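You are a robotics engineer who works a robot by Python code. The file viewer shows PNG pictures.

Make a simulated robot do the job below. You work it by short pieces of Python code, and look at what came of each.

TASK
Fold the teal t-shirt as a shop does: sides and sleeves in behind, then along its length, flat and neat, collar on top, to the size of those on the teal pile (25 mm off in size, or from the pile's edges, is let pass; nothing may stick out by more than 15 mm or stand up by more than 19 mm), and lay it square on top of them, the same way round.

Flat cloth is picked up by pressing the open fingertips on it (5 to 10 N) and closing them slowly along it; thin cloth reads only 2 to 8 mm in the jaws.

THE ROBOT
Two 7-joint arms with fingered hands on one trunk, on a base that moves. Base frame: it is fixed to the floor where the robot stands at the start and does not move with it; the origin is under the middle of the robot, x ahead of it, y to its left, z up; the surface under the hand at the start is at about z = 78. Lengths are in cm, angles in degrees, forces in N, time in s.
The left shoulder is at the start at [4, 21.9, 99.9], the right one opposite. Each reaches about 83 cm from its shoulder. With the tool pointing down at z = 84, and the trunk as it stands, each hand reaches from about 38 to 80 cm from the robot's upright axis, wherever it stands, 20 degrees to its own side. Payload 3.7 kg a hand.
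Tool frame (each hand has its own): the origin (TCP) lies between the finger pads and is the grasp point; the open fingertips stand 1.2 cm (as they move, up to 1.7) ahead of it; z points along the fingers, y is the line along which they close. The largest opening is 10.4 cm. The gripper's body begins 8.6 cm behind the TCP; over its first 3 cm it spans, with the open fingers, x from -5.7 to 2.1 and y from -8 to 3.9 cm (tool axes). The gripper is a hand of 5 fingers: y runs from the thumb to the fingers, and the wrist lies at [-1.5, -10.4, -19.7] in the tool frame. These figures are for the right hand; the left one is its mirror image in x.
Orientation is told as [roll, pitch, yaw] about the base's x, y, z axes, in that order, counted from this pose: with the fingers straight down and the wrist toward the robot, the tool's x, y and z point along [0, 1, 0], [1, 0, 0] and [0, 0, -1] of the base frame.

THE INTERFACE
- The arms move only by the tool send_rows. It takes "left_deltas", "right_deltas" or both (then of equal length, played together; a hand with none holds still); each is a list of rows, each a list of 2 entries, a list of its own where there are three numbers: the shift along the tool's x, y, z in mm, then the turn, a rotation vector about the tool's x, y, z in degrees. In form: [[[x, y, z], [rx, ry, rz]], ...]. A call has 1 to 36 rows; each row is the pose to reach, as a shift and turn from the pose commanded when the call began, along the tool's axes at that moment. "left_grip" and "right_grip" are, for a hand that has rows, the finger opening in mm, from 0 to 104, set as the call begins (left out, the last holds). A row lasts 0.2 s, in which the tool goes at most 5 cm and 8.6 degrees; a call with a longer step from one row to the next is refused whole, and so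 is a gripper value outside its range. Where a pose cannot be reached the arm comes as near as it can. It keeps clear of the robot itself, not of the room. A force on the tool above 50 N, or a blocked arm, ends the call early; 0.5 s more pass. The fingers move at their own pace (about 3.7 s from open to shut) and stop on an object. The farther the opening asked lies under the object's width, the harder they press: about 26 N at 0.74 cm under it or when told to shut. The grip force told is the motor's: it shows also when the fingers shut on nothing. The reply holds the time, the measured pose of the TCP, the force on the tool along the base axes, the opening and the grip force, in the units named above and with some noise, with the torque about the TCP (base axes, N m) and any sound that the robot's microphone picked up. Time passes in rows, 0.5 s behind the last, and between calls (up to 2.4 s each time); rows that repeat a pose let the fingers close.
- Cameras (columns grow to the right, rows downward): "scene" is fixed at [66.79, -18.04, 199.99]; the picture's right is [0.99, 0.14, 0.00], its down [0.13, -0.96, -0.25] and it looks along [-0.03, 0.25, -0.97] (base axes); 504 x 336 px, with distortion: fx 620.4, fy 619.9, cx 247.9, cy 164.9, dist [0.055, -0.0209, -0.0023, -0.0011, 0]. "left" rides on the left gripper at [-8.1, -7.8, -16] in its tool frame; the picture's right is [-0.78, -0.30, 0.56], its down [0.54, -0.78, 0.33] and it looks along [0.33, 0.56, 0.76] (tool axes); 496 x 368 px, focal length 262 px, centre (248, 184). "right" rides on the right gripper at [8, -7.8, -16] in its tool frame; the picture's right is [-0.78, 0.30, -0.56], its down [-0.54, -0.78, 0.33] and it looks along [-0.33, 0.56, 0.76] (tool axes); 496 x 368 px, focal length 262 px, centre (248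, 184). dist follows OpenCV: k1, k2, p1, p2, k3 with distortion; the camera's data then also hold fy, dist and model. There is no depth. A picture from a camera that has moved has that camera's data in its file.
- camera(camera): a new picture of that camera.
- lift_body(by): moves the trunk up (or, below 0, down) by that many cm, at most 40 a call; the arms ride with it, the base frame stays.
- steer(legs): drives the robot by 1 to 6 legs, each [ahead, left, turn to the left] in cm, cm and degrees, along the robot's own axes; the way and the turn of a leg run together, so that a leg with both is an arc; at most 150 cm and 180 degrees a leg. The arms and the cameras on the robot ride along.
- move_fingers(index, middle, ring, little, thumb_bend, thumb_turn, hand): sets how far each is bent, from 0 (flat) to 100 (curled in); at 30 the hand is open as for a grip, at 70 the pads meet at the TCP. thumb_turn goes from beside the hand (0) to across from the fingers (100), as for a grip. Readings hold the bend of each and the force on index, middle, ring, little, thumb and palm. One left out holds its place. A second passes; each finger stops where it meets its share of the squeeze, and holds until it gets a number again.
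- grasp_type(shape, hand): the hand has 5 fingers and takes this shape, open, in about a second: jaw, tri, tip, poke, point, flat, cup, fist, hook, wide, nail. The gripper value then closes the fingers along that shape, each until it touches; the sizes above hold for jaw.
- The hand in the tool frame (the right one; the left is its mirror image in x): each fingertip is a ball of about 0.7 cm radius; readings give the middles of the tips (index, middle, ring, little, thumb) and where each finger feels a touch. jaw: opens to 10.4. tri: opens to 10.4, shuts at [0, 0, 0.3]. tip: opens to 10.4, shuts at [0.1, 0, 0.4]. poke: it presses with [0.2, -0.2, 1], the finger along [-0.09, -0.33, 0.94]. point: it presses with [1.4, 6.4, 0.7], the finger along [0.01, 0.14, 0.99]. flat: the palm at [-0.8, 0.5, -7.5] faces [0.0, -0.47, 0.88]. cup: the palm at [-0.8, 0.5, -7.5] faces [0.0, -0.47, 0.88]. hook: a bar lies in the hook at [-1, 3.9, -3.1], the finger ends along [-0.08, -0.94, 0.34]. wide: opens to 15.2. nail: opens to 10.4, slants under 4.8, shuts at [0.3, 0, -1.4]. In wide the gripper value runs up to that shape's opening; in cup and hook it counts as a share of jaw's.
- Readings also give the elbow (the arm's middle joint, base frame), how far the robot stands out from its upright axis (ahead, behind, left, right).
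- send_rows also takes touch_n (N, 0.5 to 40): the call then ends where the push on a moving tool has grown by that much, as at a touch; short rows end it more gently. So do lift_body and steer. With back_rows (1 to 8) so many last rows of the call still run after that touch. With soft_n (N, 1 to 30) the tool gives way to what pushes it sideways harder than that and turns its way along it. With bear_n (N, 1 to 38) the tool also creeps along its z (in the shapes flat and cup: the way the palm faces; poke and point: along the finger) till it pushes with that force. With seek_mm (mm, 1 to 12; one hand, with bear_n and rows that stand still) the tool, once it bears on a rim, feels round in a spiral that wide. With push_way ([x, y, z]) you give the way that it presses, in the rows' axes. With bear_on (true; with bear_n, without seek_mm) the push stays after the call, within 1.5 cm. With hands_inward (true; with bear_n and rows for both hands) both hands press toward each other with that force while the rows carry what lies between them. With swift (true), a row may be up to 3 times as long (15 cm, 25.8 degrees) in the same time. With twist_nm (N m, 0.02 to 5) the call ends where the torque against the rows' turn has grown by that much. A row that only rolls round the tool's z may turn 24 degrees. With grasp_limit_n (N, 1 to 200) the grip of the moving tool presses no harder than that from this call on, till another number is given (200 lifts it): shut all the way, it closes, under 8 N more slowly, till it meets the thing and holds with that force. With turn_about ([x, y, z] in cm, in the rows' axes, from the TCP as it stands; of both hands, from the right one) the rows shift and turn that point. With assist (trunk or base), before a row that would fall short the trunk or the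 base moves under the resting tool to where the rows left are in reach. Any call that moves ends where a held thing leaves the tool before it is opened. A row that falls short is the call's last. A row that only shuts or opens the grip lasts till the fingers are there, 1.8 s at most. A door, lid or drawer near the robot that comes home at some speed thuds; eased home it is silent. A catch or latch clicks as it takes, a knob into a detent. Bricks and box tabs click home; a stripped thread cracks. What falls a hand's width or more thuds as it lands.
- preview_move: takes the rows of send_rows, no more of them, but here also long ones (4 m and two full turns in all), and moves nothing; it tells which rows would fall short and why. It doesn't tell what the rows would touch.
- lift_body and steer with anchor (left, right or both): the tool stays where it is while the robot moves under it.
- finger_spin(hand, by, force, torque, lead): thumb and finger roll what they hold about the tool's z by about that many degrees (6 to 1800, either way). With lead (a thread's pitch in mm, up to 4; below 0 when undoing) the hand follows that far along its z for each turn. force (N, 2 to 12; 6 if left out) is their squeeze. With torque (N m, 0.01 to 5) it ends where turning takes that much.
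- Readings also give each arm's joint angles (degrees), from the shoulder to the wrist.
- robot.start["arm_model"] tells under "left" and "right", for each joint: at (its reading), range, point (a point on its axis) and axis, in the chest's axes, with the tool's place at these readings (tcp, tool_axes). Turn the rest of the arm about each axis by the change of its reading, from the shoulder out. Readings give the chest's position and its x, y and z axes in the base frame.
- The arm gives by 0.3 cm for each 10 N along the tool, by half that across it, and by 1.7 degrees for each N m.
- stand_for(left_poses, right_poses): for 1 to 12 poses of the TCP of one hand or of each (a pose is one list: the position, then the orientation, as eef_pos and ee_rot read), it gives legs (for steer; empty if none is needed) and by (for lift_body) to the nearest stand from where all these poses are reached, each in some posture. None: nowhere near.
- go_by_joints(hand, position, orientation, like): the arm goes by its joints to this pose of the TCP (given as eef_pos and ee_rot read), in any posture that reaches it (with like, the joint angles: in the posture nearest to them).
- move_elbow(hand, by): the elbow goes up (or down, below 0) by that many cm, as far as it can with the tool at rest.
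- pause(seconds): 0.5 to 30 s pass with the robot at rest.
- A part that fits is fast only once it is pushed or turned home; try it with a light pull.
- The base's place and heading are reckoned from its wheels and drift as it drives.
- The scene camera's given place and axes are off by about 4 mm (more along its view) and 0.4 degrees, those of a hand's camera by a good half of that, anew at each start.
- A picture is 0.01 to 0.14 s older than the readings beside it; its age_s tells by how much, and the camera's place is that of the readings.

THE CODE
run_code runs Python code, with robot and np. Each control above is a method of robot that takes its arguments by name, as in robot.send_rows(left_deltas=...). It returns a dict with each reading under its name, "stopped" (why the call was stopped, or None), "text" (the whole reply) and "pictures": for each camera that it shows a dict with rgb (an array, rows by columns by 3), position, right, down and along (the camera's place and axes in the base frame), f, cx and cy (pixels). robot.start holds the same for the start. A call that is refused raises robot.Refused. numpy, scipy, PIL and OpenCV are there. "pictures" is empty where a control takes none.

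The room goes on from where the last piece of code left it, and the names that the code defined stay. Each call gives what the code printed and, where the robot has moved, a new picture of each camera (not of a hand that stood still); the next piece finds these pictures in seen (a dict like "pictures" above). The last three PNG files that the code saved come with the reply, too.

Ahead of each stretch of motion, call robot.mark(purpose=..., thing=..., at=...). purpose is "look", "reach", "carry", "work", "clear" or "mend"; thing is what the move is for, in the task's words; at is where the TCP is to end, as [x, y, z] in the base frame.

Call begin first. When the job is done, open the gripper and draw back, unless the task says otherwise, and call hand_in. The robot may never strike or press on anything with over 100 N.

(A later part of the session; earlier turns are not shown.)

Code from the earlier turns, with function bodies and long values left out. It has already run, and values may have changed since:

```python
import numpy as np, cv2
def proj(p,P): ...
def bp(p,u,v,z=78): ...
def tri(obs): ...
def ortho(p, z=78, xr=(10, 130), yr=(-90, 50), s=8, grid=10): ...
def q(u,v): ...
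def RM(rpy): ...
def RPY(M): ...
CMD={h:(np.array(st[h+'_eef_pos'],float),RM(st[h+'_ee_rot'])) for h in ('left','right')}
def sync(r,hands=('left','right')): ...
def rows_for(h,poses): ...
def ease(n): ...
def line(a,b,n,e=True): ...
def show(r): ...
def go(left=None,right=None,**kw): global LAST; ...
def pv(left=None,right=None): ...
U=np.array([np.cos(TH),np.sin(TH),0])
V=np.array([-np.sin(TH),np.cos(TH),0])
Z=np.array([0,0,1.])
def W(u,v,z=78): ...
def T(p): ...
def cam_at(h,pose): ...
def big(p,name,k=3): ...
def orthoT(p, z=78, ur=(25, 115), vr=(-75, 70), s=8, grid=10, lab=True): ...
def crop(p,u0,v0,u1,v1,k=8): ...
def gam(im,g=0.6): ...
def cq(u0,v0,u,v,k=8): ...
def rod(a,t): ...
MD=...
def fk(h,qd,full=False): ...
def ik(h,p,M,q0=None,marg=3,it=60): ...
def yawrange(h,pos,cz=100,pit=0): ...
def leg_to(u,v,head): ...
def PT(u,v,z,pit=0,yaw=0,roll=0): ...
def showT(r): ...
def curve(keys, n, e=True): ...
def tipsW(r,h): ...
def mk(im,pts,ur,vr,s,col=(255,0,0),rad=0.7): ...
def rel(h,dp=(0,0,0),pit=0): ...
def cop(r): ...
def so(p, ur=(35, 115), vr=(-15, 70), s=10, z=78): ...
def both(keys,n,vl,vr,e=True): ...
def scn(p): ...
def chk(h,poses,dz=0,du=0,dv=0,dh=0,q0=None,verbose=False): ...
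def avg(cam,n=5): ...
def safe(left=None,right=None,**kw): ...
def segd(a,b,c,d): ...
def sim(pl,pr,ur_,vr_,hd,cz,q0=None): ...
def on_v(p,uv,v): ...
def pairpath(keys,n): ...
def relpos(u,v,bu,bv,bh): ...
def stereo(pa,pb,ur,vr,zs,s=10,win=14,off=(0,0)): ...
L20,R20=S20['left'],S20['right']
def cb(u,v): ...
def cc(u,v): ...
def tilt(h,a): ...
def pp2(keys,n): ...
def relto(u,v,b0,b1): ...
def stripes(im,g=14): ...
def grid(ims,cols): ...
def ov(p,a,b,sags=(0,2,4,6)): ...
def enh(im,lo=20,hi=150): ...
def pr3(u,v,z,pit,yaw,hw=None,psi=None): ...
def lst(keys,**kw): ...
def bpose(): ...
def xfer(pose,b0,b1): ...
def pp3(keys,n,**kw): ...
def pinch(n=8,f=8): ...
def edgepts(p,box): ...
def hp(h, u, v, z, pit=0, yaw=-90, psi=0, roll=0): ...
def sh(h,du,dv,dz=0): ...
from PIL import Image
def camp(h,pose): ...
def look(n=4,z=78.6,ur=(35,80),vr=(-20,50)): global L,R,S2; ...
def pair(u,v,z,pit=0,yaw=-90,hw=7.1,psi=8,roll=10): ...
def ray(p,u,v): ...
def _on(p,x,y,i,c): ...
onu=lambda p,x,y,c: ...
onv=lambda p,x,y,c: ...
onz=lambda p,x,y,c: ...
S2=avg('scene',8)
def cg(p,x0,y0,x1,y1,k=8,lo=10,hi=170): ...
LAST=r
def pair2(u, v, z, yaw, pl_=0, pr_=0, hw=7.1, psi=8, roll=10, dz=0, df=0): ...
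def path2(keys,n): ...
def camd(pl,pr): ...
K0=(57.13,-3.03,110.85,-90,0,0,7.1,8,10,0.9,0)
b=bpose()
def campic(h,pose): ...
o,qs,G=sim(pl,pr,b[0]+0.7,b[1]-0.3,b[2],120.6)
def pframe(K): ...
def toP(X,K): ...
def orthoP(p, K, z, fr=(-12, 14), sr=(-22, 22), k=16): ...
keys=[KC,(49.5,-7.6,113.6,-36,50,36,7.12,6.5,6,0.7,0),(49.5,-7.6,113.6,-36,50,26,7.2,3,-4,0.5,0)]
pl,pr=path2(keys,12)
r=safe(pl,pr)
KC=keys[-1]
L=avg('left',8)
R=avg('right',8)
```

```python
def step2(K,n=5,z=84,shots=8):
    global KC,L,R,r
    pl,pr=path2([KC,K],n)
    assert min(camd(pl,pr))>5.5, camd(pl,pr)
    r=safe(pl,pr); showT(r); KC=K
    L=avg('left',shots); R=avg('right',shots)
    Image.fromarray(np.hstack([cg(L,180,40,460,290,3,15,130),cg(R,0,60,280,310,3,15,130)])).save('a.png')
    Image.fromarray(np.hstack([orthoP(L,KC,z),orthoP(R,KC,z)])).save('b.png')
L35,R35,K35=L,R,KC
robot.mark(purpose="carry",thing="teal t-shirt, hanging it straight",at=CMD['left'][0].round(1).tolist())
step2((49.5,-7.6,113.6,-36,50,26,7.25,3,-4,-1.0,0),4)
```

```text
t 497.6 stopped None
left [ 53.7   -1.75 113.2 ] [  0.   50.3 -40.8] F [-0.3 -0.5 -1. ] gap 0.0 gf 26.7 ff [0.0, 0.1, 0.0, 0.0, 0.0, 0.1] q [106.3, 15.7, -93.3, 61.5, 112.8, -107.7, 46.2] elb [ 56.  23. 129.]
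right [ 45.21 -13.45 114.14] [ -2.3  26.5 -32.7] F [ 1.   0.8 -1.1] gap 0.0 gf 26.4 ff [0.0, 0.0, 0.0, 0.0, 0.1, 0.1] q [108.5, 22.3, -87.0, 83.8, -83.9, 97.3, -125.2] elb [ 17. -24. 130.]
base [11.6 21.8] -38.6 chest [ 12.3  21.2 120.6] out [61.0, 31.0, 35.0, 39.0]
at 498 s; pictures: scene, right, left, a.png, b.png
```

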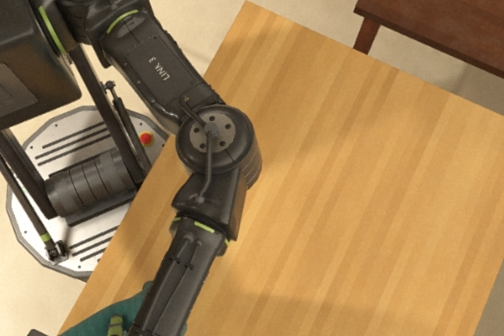

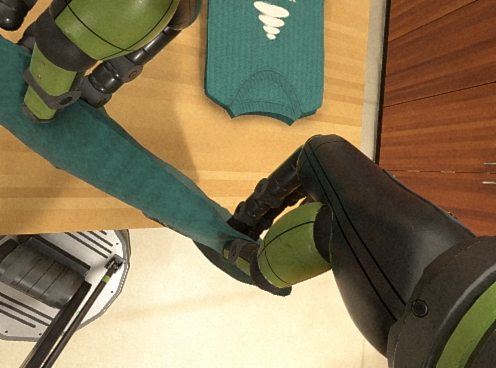

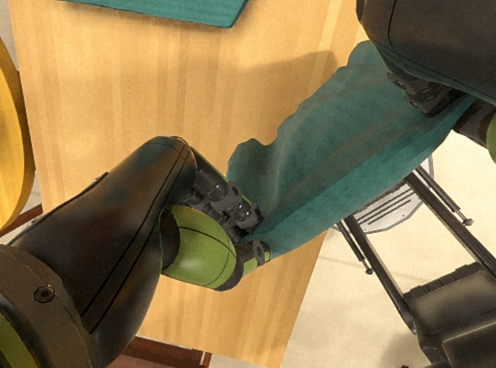

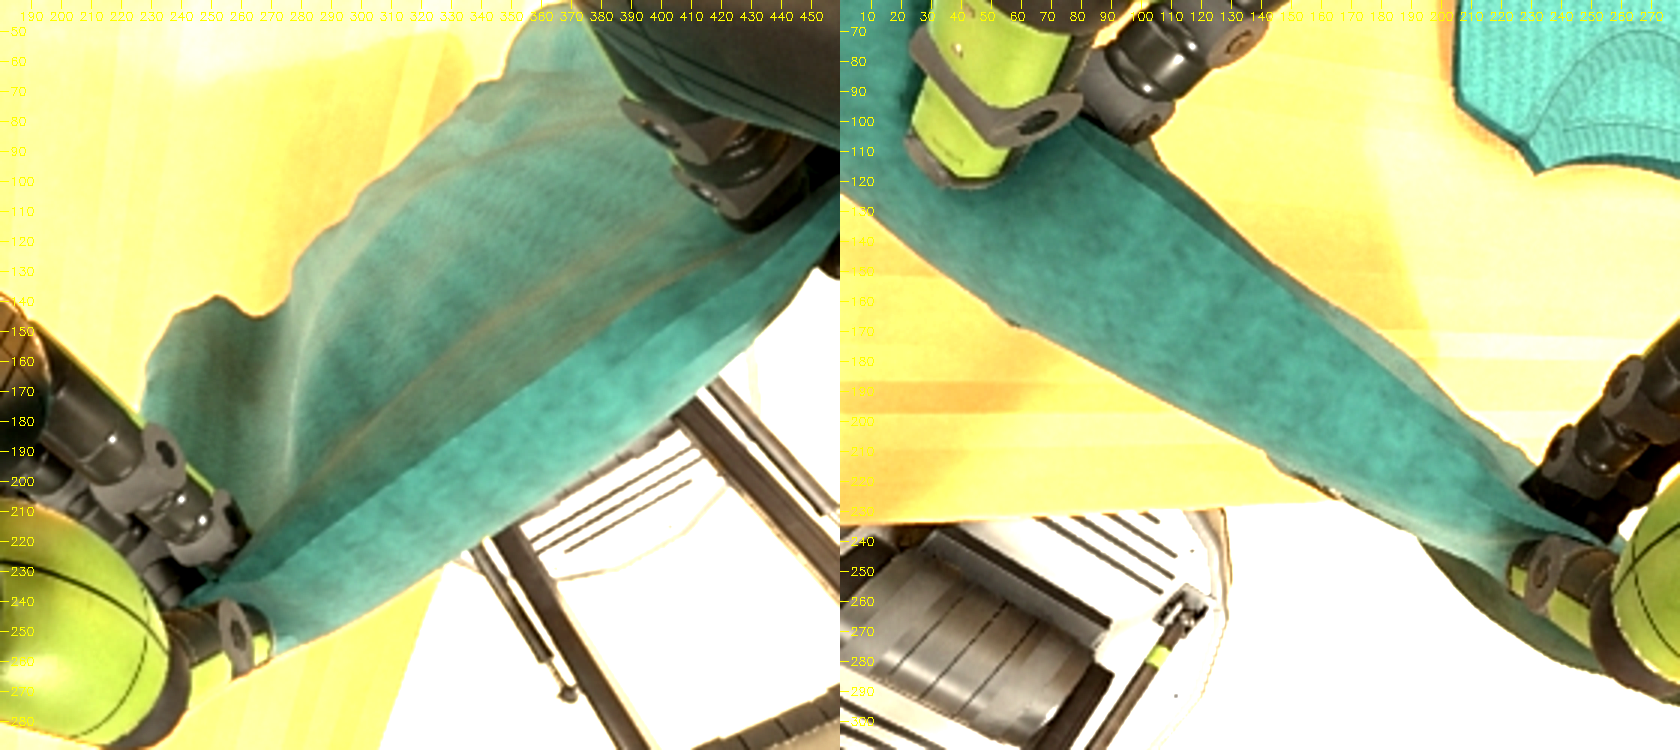

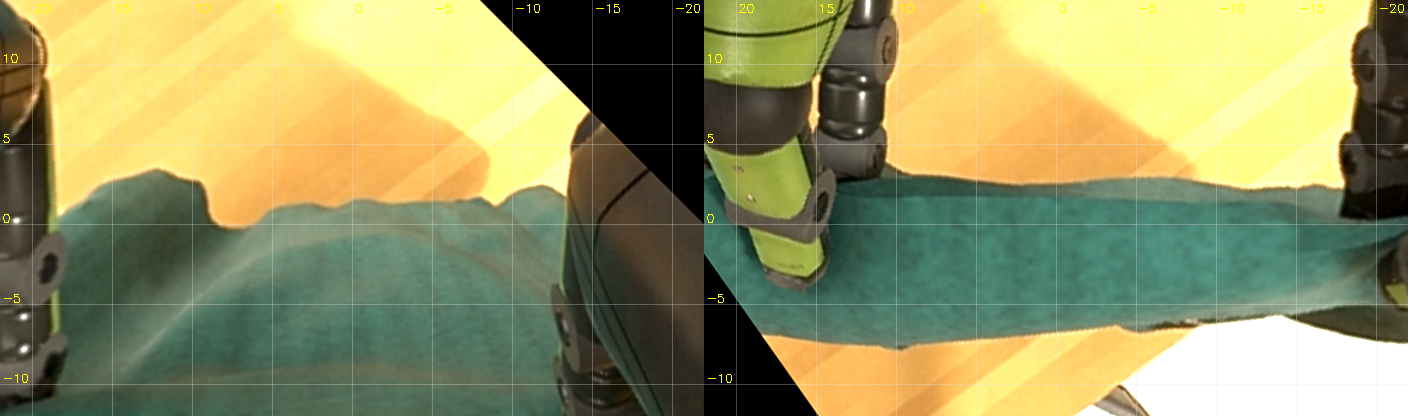

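```python
L36,R36,K36=L,R,KC
for pr_ in (-10,-20,-30,-40):
    K=(49.5,-7.6,114.5,-36,52,pr_,7.25,3,-2,-1.0,0)
    pl,pr=path2([KC,K],12); print(pr_,min(camd(pl,pr))); t=robot.preview_move(left_deltas=rows_for('left',pl),right_deltas=rows_for('right',pr))['text']; print(t.split('\n')[0])
    b=bpose(); o,qs,G=sim(pl,pr,b[0]+0.7,b[1]-0.5,b[2],120.6); print(o.round(1)[-1],qs['right'].round())
print(MD['right']['rg'].tolist(),MD['left']['rg'].tolist())
# the same at the landing stand
b1=(24.4,-26,-5)
for u,z,p1,p2 in ((62,117,52,-25),(69,111,52,-25),(69,111,55,-35),(78,102,45,-25),(87,93,25,-20),(95,84.5,8,-12)):
    a,c=pair2(u,-31.3,z,0,p1,p2,7.25,3,-2,-1,0)
    for cz in (123,111,100):
        o,qs,G=sim([a]*3,[c]*3,b1[0]+0.7,b1[1],b1[2],cz); print(u,z,p1,p2,cz,o.round(1)[-1])
```

```text
-10 8.5
every row is in reach
[ 0.   0.  14.5 16.6  5.8 26.2] [ 112.   33.  -90.  118. -115.   85. -100.]
-20 8.7
every row is in reach
[ 0.   0.  14.5 17.5  5.8 18.7] [ 112.   34.  -93.  125. -127.   86.  -93.]
-30 8.8
every row is in reach
[ 0.   0.  14.5 17.9  5.8 12.5] [ 111.   34.  -97.  132. -140.   89.  -86.]
-40 9.0
every row is in reach
[ 0.   0.  14.5 18.   5.8  7.9] [ 109.   33. -102.  136. -155.   94.  -80.]
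[[-66.0, 170.0], [-23.0, 147.0], [-147.0, 147.0], [2.0, 144.0], [-164.0, 164.0], [-115.0, 115.0], [-172.0, 172.0]] [[-66.0, 170.0], [-23.0, 147.0], [-147.0, 147.0], [2.0, 144.0], [-164.0, 164.0], [-115.0, 115.0], [-172.0, 172.0]]
62 117 52 -25 123 [ 0.   1.8 14.5 17.3 12.8  1. ]
62 117 52 -25 111 [ 0.   0.  14.5 17.8  1.  10.1]
62 117 52 -25 100 [ 1.4  0.  14.5 17.8  1.  16.8]
69 111 52 -25 123 [ 0.   0.  14.5 17.8 14.7  6. ]
69 111 52 -25 111 [ 0.   0.  14.5 17.8  1.8 13.4]
69 111 52 -25 100 [ 0.6  0.  14.5 17.8  1.  25.5]
69 111 55 -35 123 [ 0.   0.  14.5 18.  12.7  1.9]
69 111 55 -35 111 [ 0.   0.  14.5 18.   1.   6.6]
69 111 55 -35 100 [ 1.3  0.  14.5 18.   1.  19.6]
78 102 45 -25 123 [ 0.   0.  14.5 17.3 23.4  3.3]
78 102 45 -25 111 [ 0.   0.  14.5 17.3 11.5 23.3]
78 102 45 -25 100 [ 0.1  0.  14.5 14.6  1.  32.8]
87 93 25 -20 123 [ 0.   0.  14.5 13.8 28.9  3.9]
87 93 25 -20 111 [ 0.   0.  14.5 13.8 30.3 20. ]
87 93 25 -20 100 [ 0.   0.  14.5 13.8 24.  34.7]
95 84.5 8 -12 123 [ 0.9  0.  14.5  9.2  1.  24.3]
95 84.5 8 -12 111 [ 0.   0.  14.5  9.2 25.  32.6]
95 84.5 8 -12 100 [ 0.   0.  14.5  9.2 25.6 38.8]
at 498 s; pictures: scene
```

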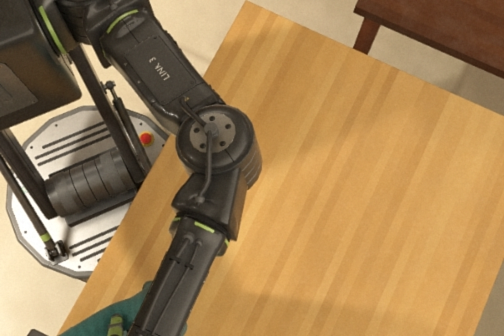

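```python
robot.mark(purpose="carry",thing="teal t-shirt, hanging it straight",at=CMD['right'][0].round(1).tolist())
K=(49.5,-7.6,114.8,-36,52,-24,7.25,3,-2,-1.0,0)
pl,pr=path2([KC,K],14); r=safe(pl,pr); showT(r); KC=K
def look2(zh=85,zc=80,shots=8):
    global L,R
    L=avg('left',shots); R=avg('right',shots)
    Image.fromarray(np.hstack([enh(crop(L,150,0,496,330,2),15,150),enh(crop(R,0,38,346,368,2),15,150)])).resize((1730,825),Image.LANCZOS).save('a.png')
    Image.fromarray(np.hstack([orthoP(L,KC,zh,fr=(-16,12)),orthoP(R,KC,zc,fr=(-16,12))])).save('b.png')
look2()
print(toP(L['position'],KC),toP(R['position'],KC))
for h in ('left','right'):
    t=tipsW(LAST,h); print(h,toP(t[0],KC),toP(t[1],KC),toP(t[4],KC))
```

```text
t 501.6 stopped None
left [ 53.71  -1.74 114.42] [ -1.5  52.3 -40.6] F [-0.7 -0.1 -0.9] gap 0.0 gf 26.5 ff [0.0, 0.0, 0.1, 0.0, 0.0, 0.0] q [108.2, 14.8, -95.9, 58.0, 117.0, -108.5, 45.1] elb [ 56.  22. 130.]
right [ 45.26 -13.44 115.36] [ -3.  -23.5 -32.8] F [ 1.2  0.8 -0.2] gap 0.0 gf 25.7 ff [0.0, 0.0, 0.1, 0.1, 0.0, 0.0] q [112.4, 34.1, -93.9, 127.7, -130.8, 87.3, -89.9] elb [ 11. -27. 131.]
base [11.6 21.8] -38.6 chest [ 12.2  21.3 120.6] out [62.0, 31.0, 35.0, 44.0]
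[  7.4  -1.  130.5] [-14.    1.  126.4]
left [ -0.2   6.5 114.1] [ -0.4   8.4 113.9] [ -1.2   7.4 115.5]
right [  0.2  -6.6 115. ] [  0.3  -8.1 114.9] [ -1.4  -7.3 114.6]
at 502 s; pictures: scene, right, left, a.png, b.png
```

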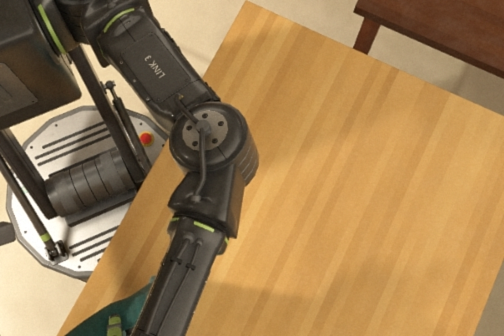

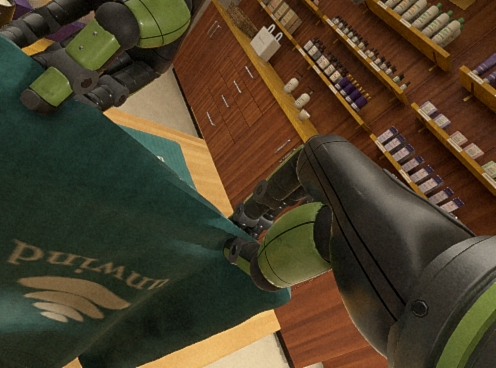

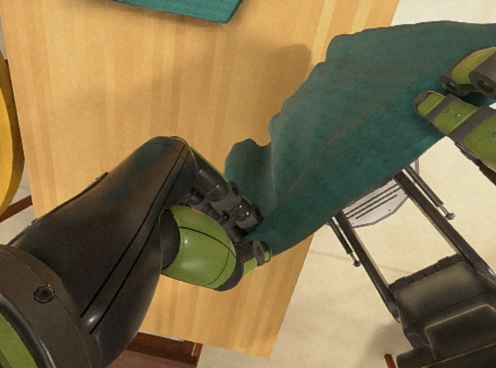

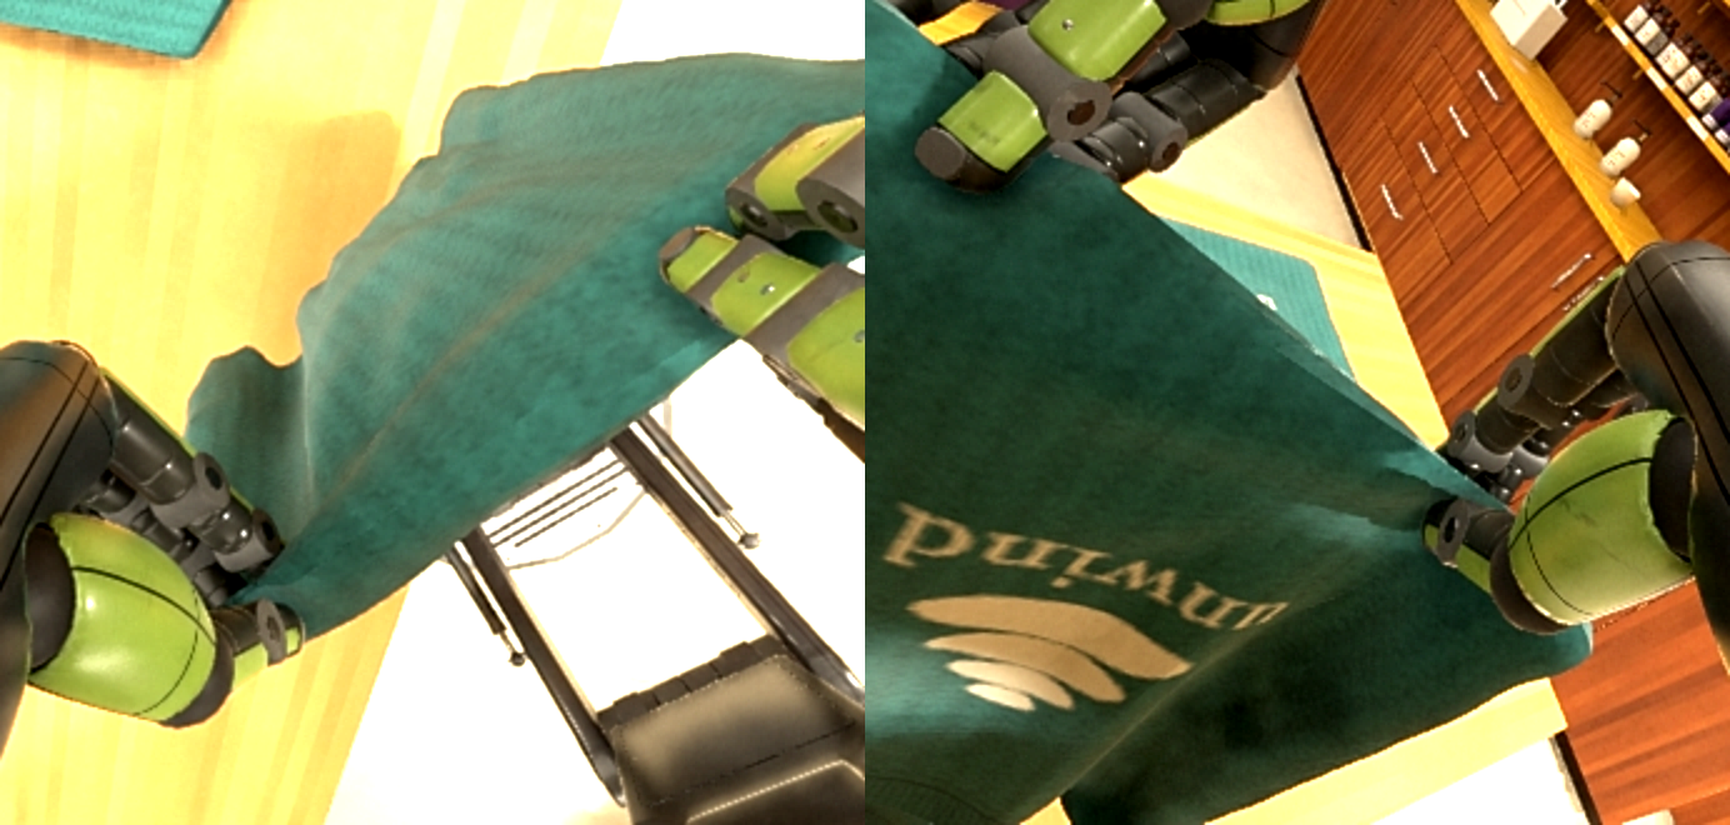

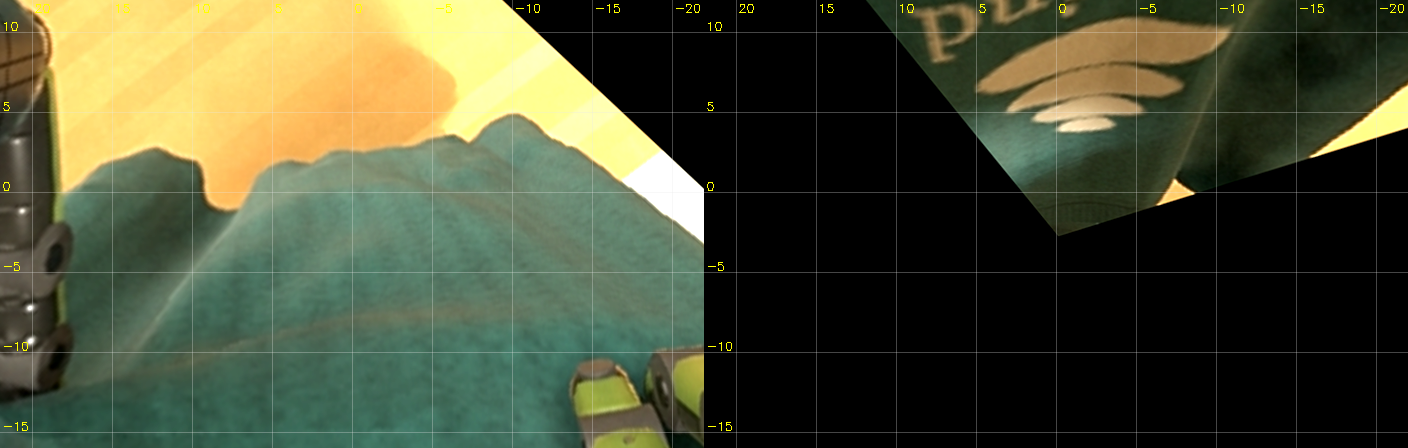

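```python
import time,datetime
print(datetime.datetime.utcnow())
L37,R37,K37=L,R,KC
L=avg('left',6); R=avg('right',6)
print(np.abs(L['rgb'].astype(float)-L37['rgb']).mean(),np.abs(R['rgb'].astype(float)-R37['rgb']).mean())
ims=[]
for nm in ('S12','S13','S14','S15','S16','S17','S18','S19','S20'):
    if nm in globals(): ims.append(globals()[nm]['rgb'])
print(len(ims))
Image.fromarray(grid(ims,3)).save('a.png')
Image.fromarray(np.hstack([L20['rgb'],R20['rgb']])).resize((1984,736),Image.LANCZOS).save('b.png')
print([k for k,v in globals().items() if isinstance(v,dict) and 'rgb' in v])
```

```text
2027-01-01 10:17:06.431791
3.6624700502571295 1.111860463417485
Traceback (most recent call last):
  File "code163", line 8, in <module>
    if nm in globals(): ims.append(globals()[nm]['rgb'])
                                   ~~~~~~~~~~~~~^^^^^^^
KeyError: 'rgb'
at 502 s; pictures: none, as the robot has not moved
```

```python
names=[k for k,v in globals().items() if isinstance(v,dict) and ('rgb' in v or 'scene' in v or 'left' in v and isinstance(v.get('left'),dict) and 'rgb' in v['left'])]
print(names)
for nm in ('S12','S13','S14','S15','S16','S17','S18','S19','S20'):
    if nm in globals(): print(nm,list(globals()[nm].keys()))
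rows=[]
for nm in ('S12','S13','S14','S15','S16','S17','S18','S19'):
    d=globals().get(nm)
    if d and 'left' in d and 'right' in d: rows+= [d['left']['rgb'],d['right']['rgb']]
Image.fromarray(grid(rows,4)).save('a.png')
Image.fromarray(np.hstack([L20['rgb'],R20['rgb']])).resize((1984,736),Image.LANCZOS).save('b.png')
Image.fromarray(np.hstack([orthoP(L37,KC,85,fr=(-16,12)),orthoP(L,KC,85,fr=(-16,12))])).save('c.png')
```

```text
['seen', 'S0', 'sc', 'L', 'R', 'P1', 'sc1', 'Rr', 'S2', 'S3', 'S4', 'S5', 'S6', 'pa', 'S7', 'S8', 'sp', 'S9', 'S10', 'S11', 'S12', 's8', 'S13', 'S14', 'S15', 'S16', 'S17', 'S18', 'S19', 'S20', 'L20', 'R20', 'S21', 'S22', 'S23', 'S25', 'S26', 'S27', 'S28', 'S29', 'S30', 'S31', 'pl_', 'S', 'c0', 'A1', 'A2', 'A3', 'A4', 'A5', 'A6', 'A7', 'A8', 'A9', 'A10', 'A11', 'A12', 'A13', 'A14', 'A15', 'A16', 'A17', 'L30', 'R30', 'L31', 'R31', 'S32', 'L32', 'R32', 'S33', 'L33', 'R33', 'S34', 'L34', 'R34', 'L35', 'R35', 'L36', 'R36', 'L37', 'R37']
S12 ['left', 'right', 'scene']
S13 ['left', 'right', 'scene']
S14 ['left', 'right']
S15 ['left', 'right', 'scene']
S16 ['left', 'right', 'scene']
S17 ['left', 'right']
S18 ['left', 'right']
S19 ['left', 'right']
S20 ['left', 'right']
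at 502 s; pictures: a.png, b.png, c.png
```

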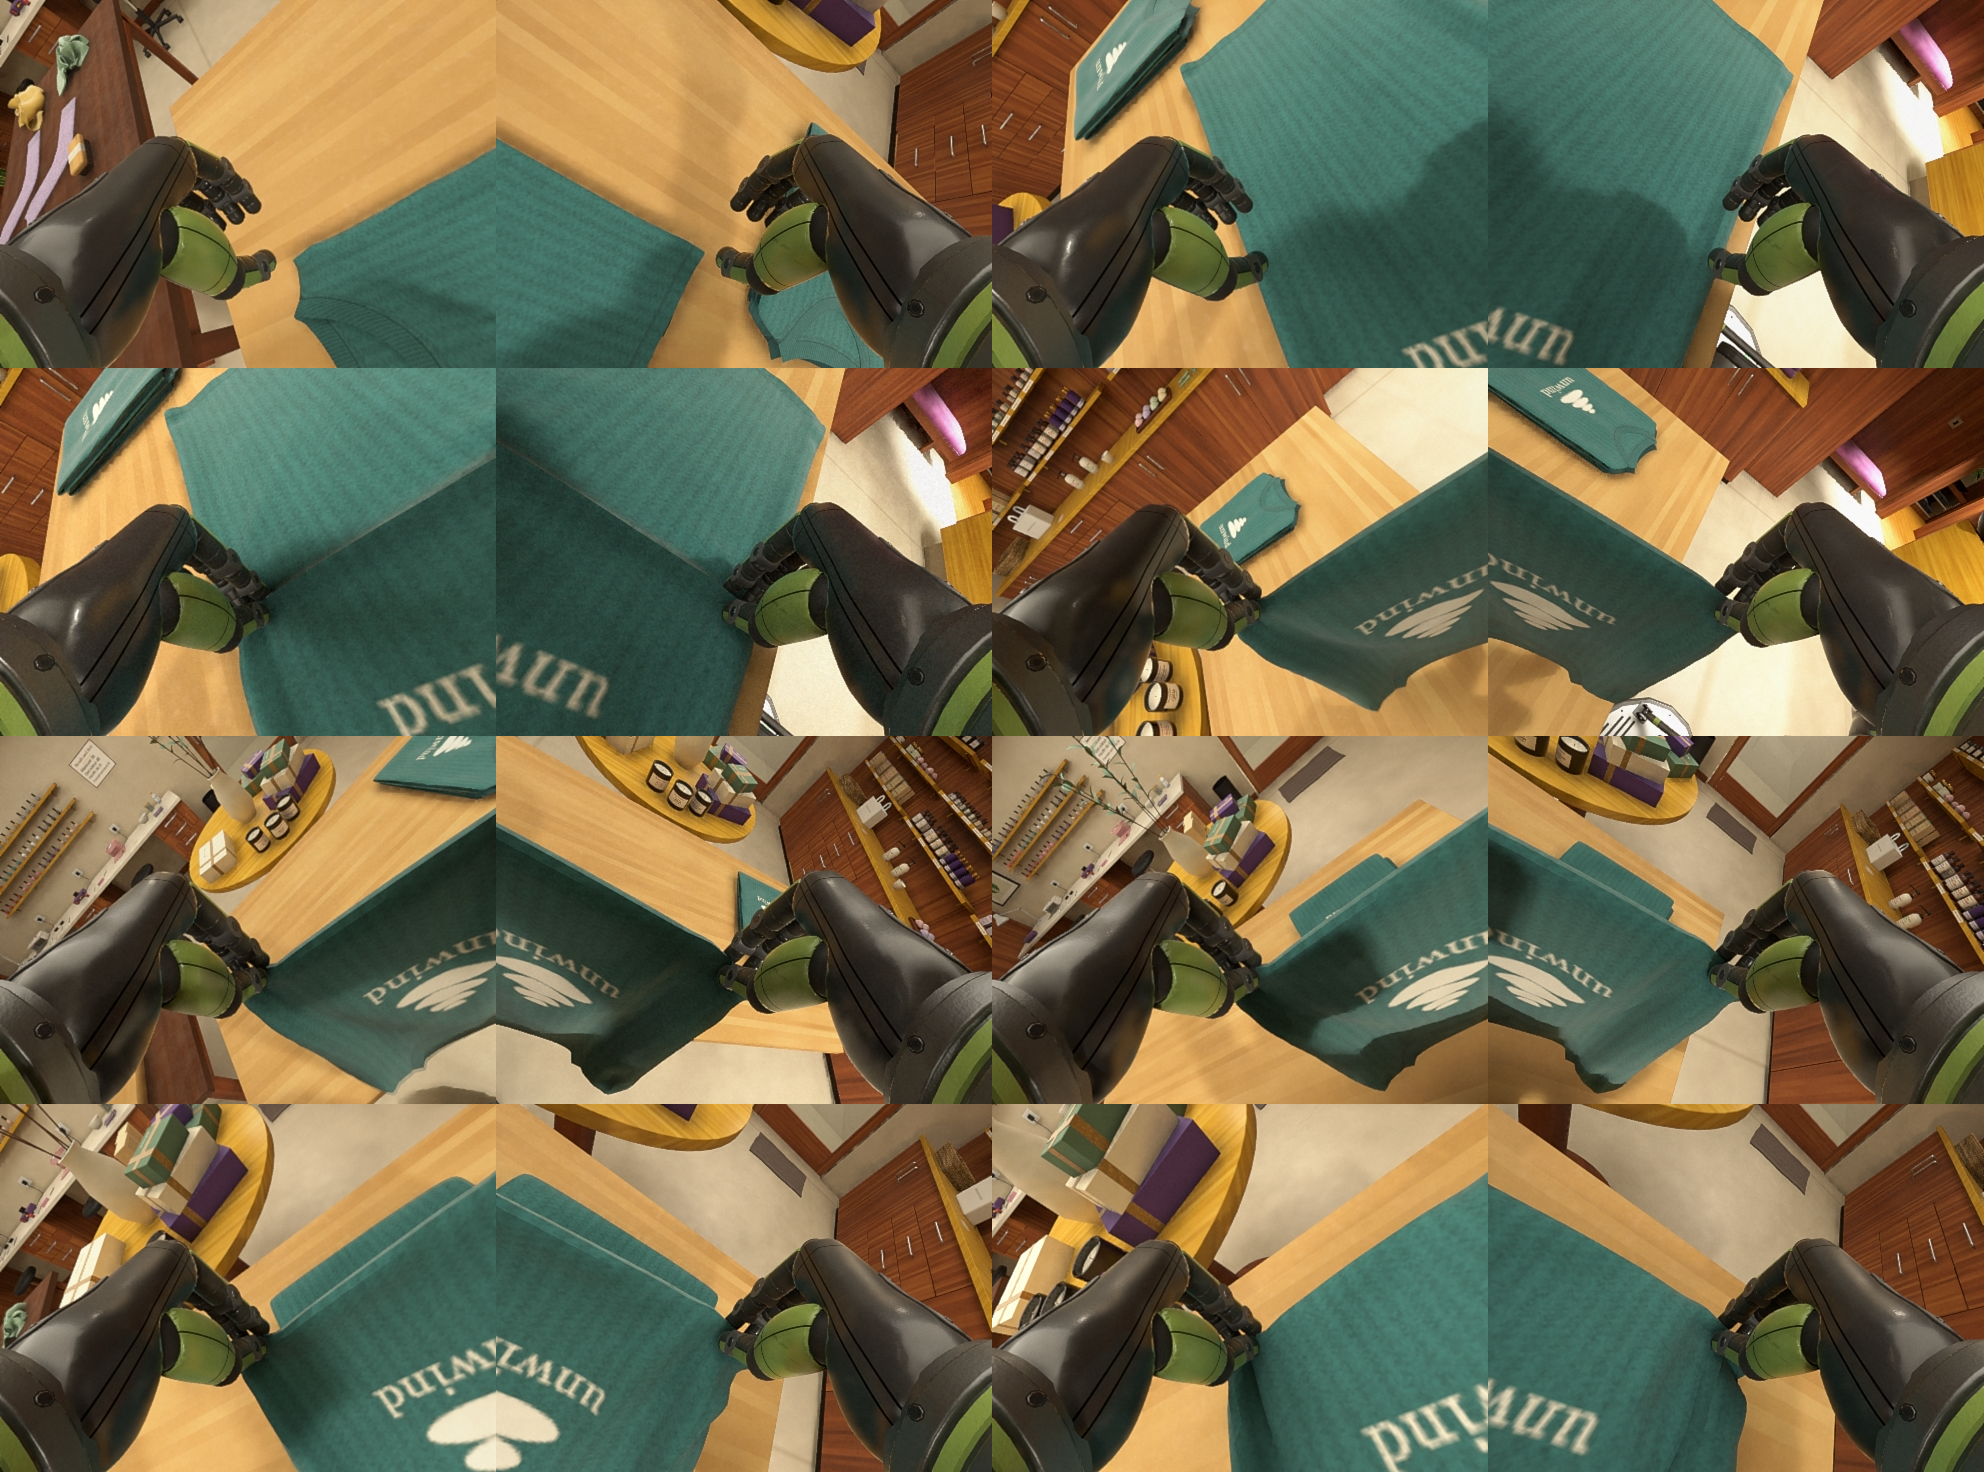

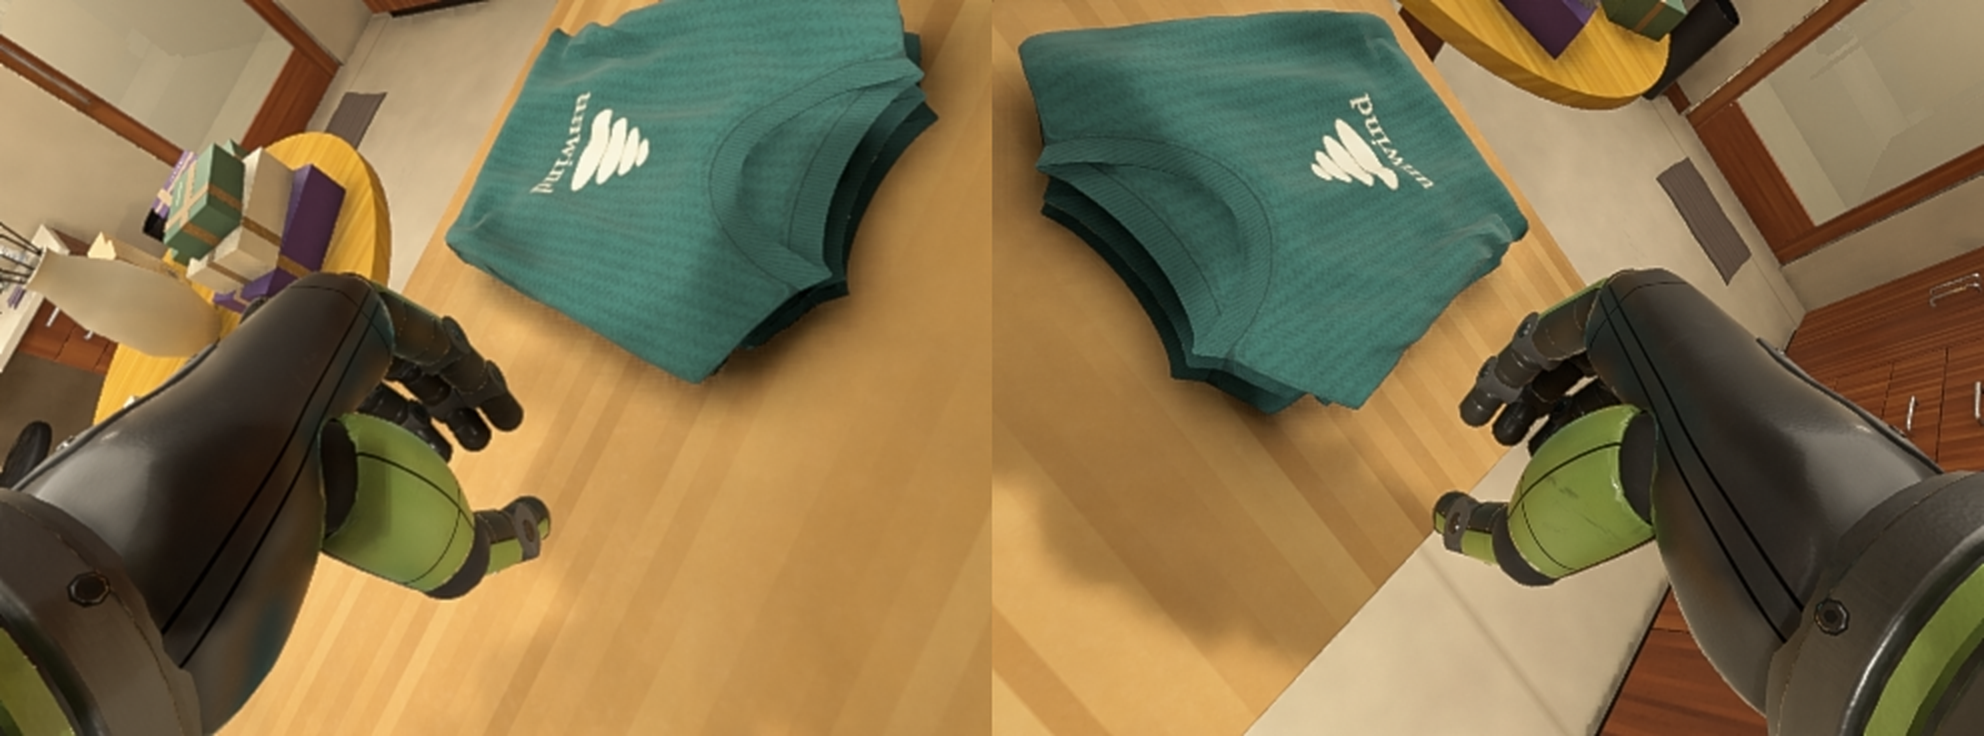

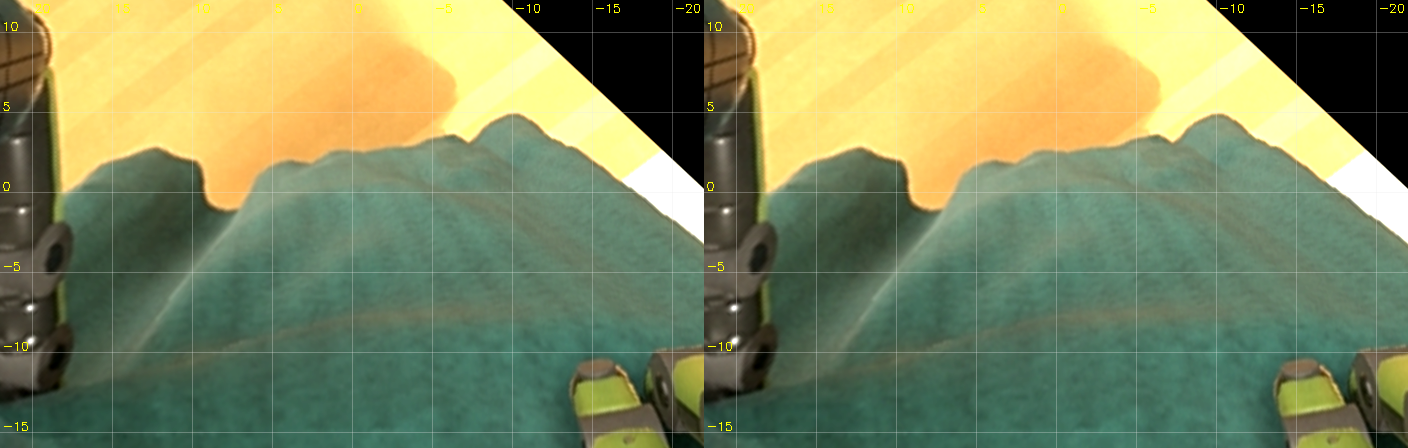

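```python
def dz_for(tau,p1,p2): return tau-(1.55*np.sin(np.radians(p1))-0.27*np.cos(np.radians(p1)))+(1.82*np.sin(np.radians(p2))-0.22*np.cos(np.radians(p2)))
print(dz_for(0.9,52,-24),dz_for(-0.45,50,26),dz_for(-0.7,48,-5))
b0=bpose(); b1=(14.3,-26,-5); b2=(24.4,-26,-5)
u0,v0=relto(55,-30.2,b1,b0); print(b0,u0,v0,relto(55,-30.2,b1,b2))
KA=(u0,v0,116.3,b0[2]-b1[2],48,-5,7.25,3,-2,dz_for(0.0,48,-5),0)
pl,pr=path2([KC,KA],12); print(min(camd(pl,pr))); _=pv(pl,pr)
o,qs,G=sim(pl,pr,b0[0]+0.7,b0[1]-0.5,b0[2],120.6); print(o.round(1)[-1])
drape=[(65,-31,111.5,0,48,-5,7.25,3,-2,dz_for(-0.7,48,-5),0),(73,-31,104,0,46,0,7.25,3,-2,dz_for(-0.7,46,0),0),(82,-31,97,0,38,15,7.25,3,-2,dz_for(1,38,15),0.7),(90,-31,90,0,22,0,7.25,3,-2,dz_for(0.7,22,0),1.2),(95.8,-31,84.5,0,9,-12,7.25,3,-2,-0.3,1.3)]
a,c=path2(drape,20)
for cz in (115.6,112):
    o,_,G=sim(a,c,b2[0]+0.7,b2[1],b2[2],cz,q0=dict(qs)); print(cz); print(o.round(1)[[0,4,8,12,15,17,19]])
print(min(camd(a,c)), leg_to(*b1))
```

```text
-1.0964287608318202 -0.8637154352487462 -2.0489955011539913
(np.float64(11.593185895387421), np.float64(21.8339149214013), -38.6) 43.16883588546642 -4.187390343785227 (np.float64(65.1), np.float64(-30.200000000000003))
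15.8
every row is in reach
left fingertips at the last pose, as now bent (base frame): [[44.5, -13.9, 115.3], [46.0, -12.7, 115.3], [47.5, -12.0, 115.7], [49.4, -12.0, 116.3], [44.6, -12.5, 116.7]]
right fingertips at the last pose, as now bent (base frame): [[34.3, -22.1, 116.6], [33.0, -23.0, 116.6], [31.6, -24.2, 117.1], [30.6, -25.2, 118.4], [32.8, -21.1, 116.7]]
[ 0.   0.  14.6 15.2 13.2 18.2]
115.6
[[ 0.   0.  14.6 14.8 14.1 19.2]
 [ 0.   0.  14.6 14.1 17.5 29.5]
 [ 0.   0.  14.5 11.6 22.5 39. ]
 [ 0.   0.  14.5 10.5 25.2 40.3]
 [ 0.   0.  14.6 10.6 18.5 39.2]
 [ 0.2  0.  14.6 10.5  5.5 35.7]
 [ 0.6  0.  14.6 10.2  6.  30.2]]
112
[[ 0.   0.  14.6 14.8 10.1 23.3]
 [ 0.   0.  14.6 14.1 13.7 31.2]
 [ 0.   0.  14.5 11.6 18.8 35.8]
 [ 0.   0.  14.5 10.5 24.8 38.7]
 [ 0.   0.  14.6 10.6 21.1 39.9]
 [ 0.   0.  14.6 10.5 11.8 37.9]
 [ 0.3  0.  14.6 10.3  5.5 33. ]]
7.7 [20.6, -44.0, 33.6]
at 502 s; pictures: scene
```

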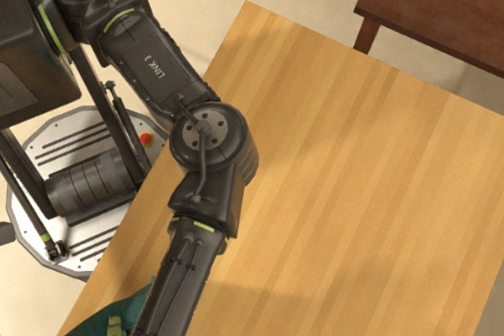

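```python
KA=(u0,v0,116.3,b0[2]-b1[2],48,-5,7.25,3,-2,dz_for(0.6,48,-5),0)
pl,pr=path2([KC,KA],10)
robot.mark(purpose="carry",thing="teal t-shirt, to the teal pile",at=W(55,-23,116).round(1).tolist())
r=safe(pl,pr); KC=KA
r=robot.steer(legs=[leg_to(*b1)]); LAST=r; sync(r); showT(r)
def Know(K):
    a,c=T(CMD['left'][0]),T(CMD['right'][0]); m=(a+c)/2; d=a-c
    yaw=np.degrees(np.arctan2(-d[0],d[1]))
    return (m[0],m[1],m[2],yaw,K[4],K[5],np.hypot(d[0],d[1])/2,K[7],K[8],d[2],0)
KC=Know(KC); print(np.round(KC,2))
```

```text
t 508.1 stopped None
left [ 54.58 -22.58 116.09] [-1.6 48.2 -4.1] F [-0.2  0.  -0.8] gap 0.0 gf 25.9 ff [0.0, 0.0, 0.1, 0.0, 0.0, 0.0] q [113.7, 23.9, -93.9, 84.0, 121.4, -102.0, 63.9] elb [ 48.   4. 132.]
right [ 54.74 -37.1  116.89] [-2.4 -4.9  3.8] F [-0.   1.7 -0.7] gap 0.0 gf 25.7 ff [0.0, 0.0, 0.0, 0.1, 0.0, 0.0] q [117.0, 37.0, -85.2, 126.0, -102.0, 90.0, -99.3] elb [ 39. -68. 133.]
base [ 14.7 -26.1] -4.3 chest [ 14.7 -26.2 120.5] out [52.0, 31.0, 40.0, 46.0]
[ 54.66 -29.84 116.49   0.61  48.    -5.     7.26   3.    -2.    -0.8
   0.  ]
at 508 s; pictures: scene, right, left
```

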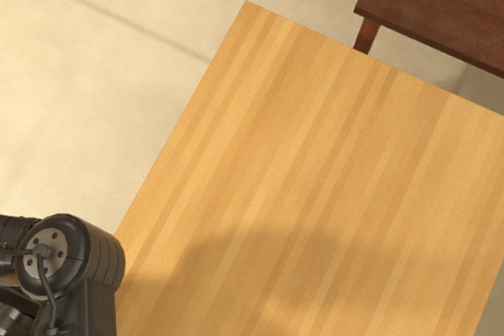

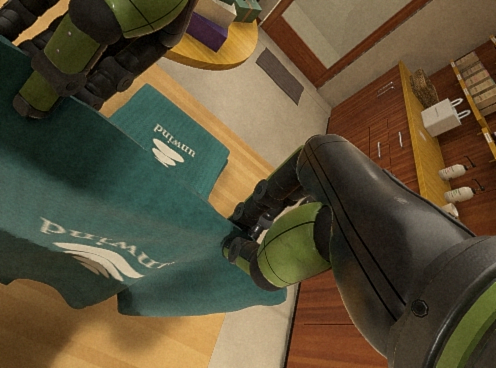

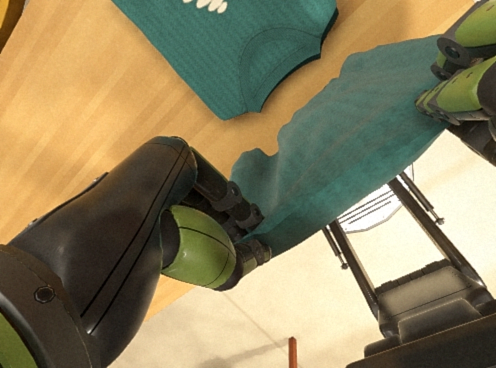

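```python
def orthoF(p,z,ur=(45,105),vr=(-55,-8),k=14,lo=10,hi=190):
    # picture: up = away from the robot, left = left
    vs=np.arange(vr[1],vr[0],-1/k); us=np.arange(ur[1],ur[0],-1/k)
    B,A=np.meshgrid(vs,us); uv=proj(p,A[...,None]*U+B[...,None]*V+z*Z); uv=np.nan_to_num(uv,nan=-10).astype(np.float32)
    im=np.ascontiguousarray(enh(cv2.remap(p['rgb'],uv[...,0],uv[...,1],cv2.INTER_CUBIC),lo,hi))
    for x in range(-70,70,5):
        if vr[0]<x<vr[1]: cc=int((vr[1]-x)*k); im[:,cc]=(im[:,cc]*0.75+50); cv2.putText(im,str(x),(cc+2,12),0,0.4,(255,0,0),1)
    for x in range(20,120,5):
        if ur[0]<x<ur[1]: rr=int((ur[1]-x)*k); im[rr]=(im[rr]*0.75+50); cv2.putText(im,str(x),(2,rr-2),0,0.4,(255,0,0),1)
    return im
def look3(z=81.2,shots=8,ur=(42,104),vr=(-55,-8),z2=None):
    global L,R
    L=avg('left',shots); R=avg('right',shots)
    Image.fromarray(np.hstack([enh(L['rgb'],10,170),enh(R['rgb'],10,170)])).resize((1736,644),Image.LANCZOS).save('a.png')
    Image.fromarray(np.hstack([orthoF(L,z,ur,vr),orthoF(R,z if z2 is None else z2,ur,vr)])).save('b.png')
look3()
L38,R38=L,R
Image.fromarray(np.hstack([orthoP(L,KC,86.6,fr=(-16,12)),orthoP(R,KC,82.5,fr=(-16,12))])).save('c.png')
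```

```text
at 510 s; pictures: a.png, b.png, c.png
```

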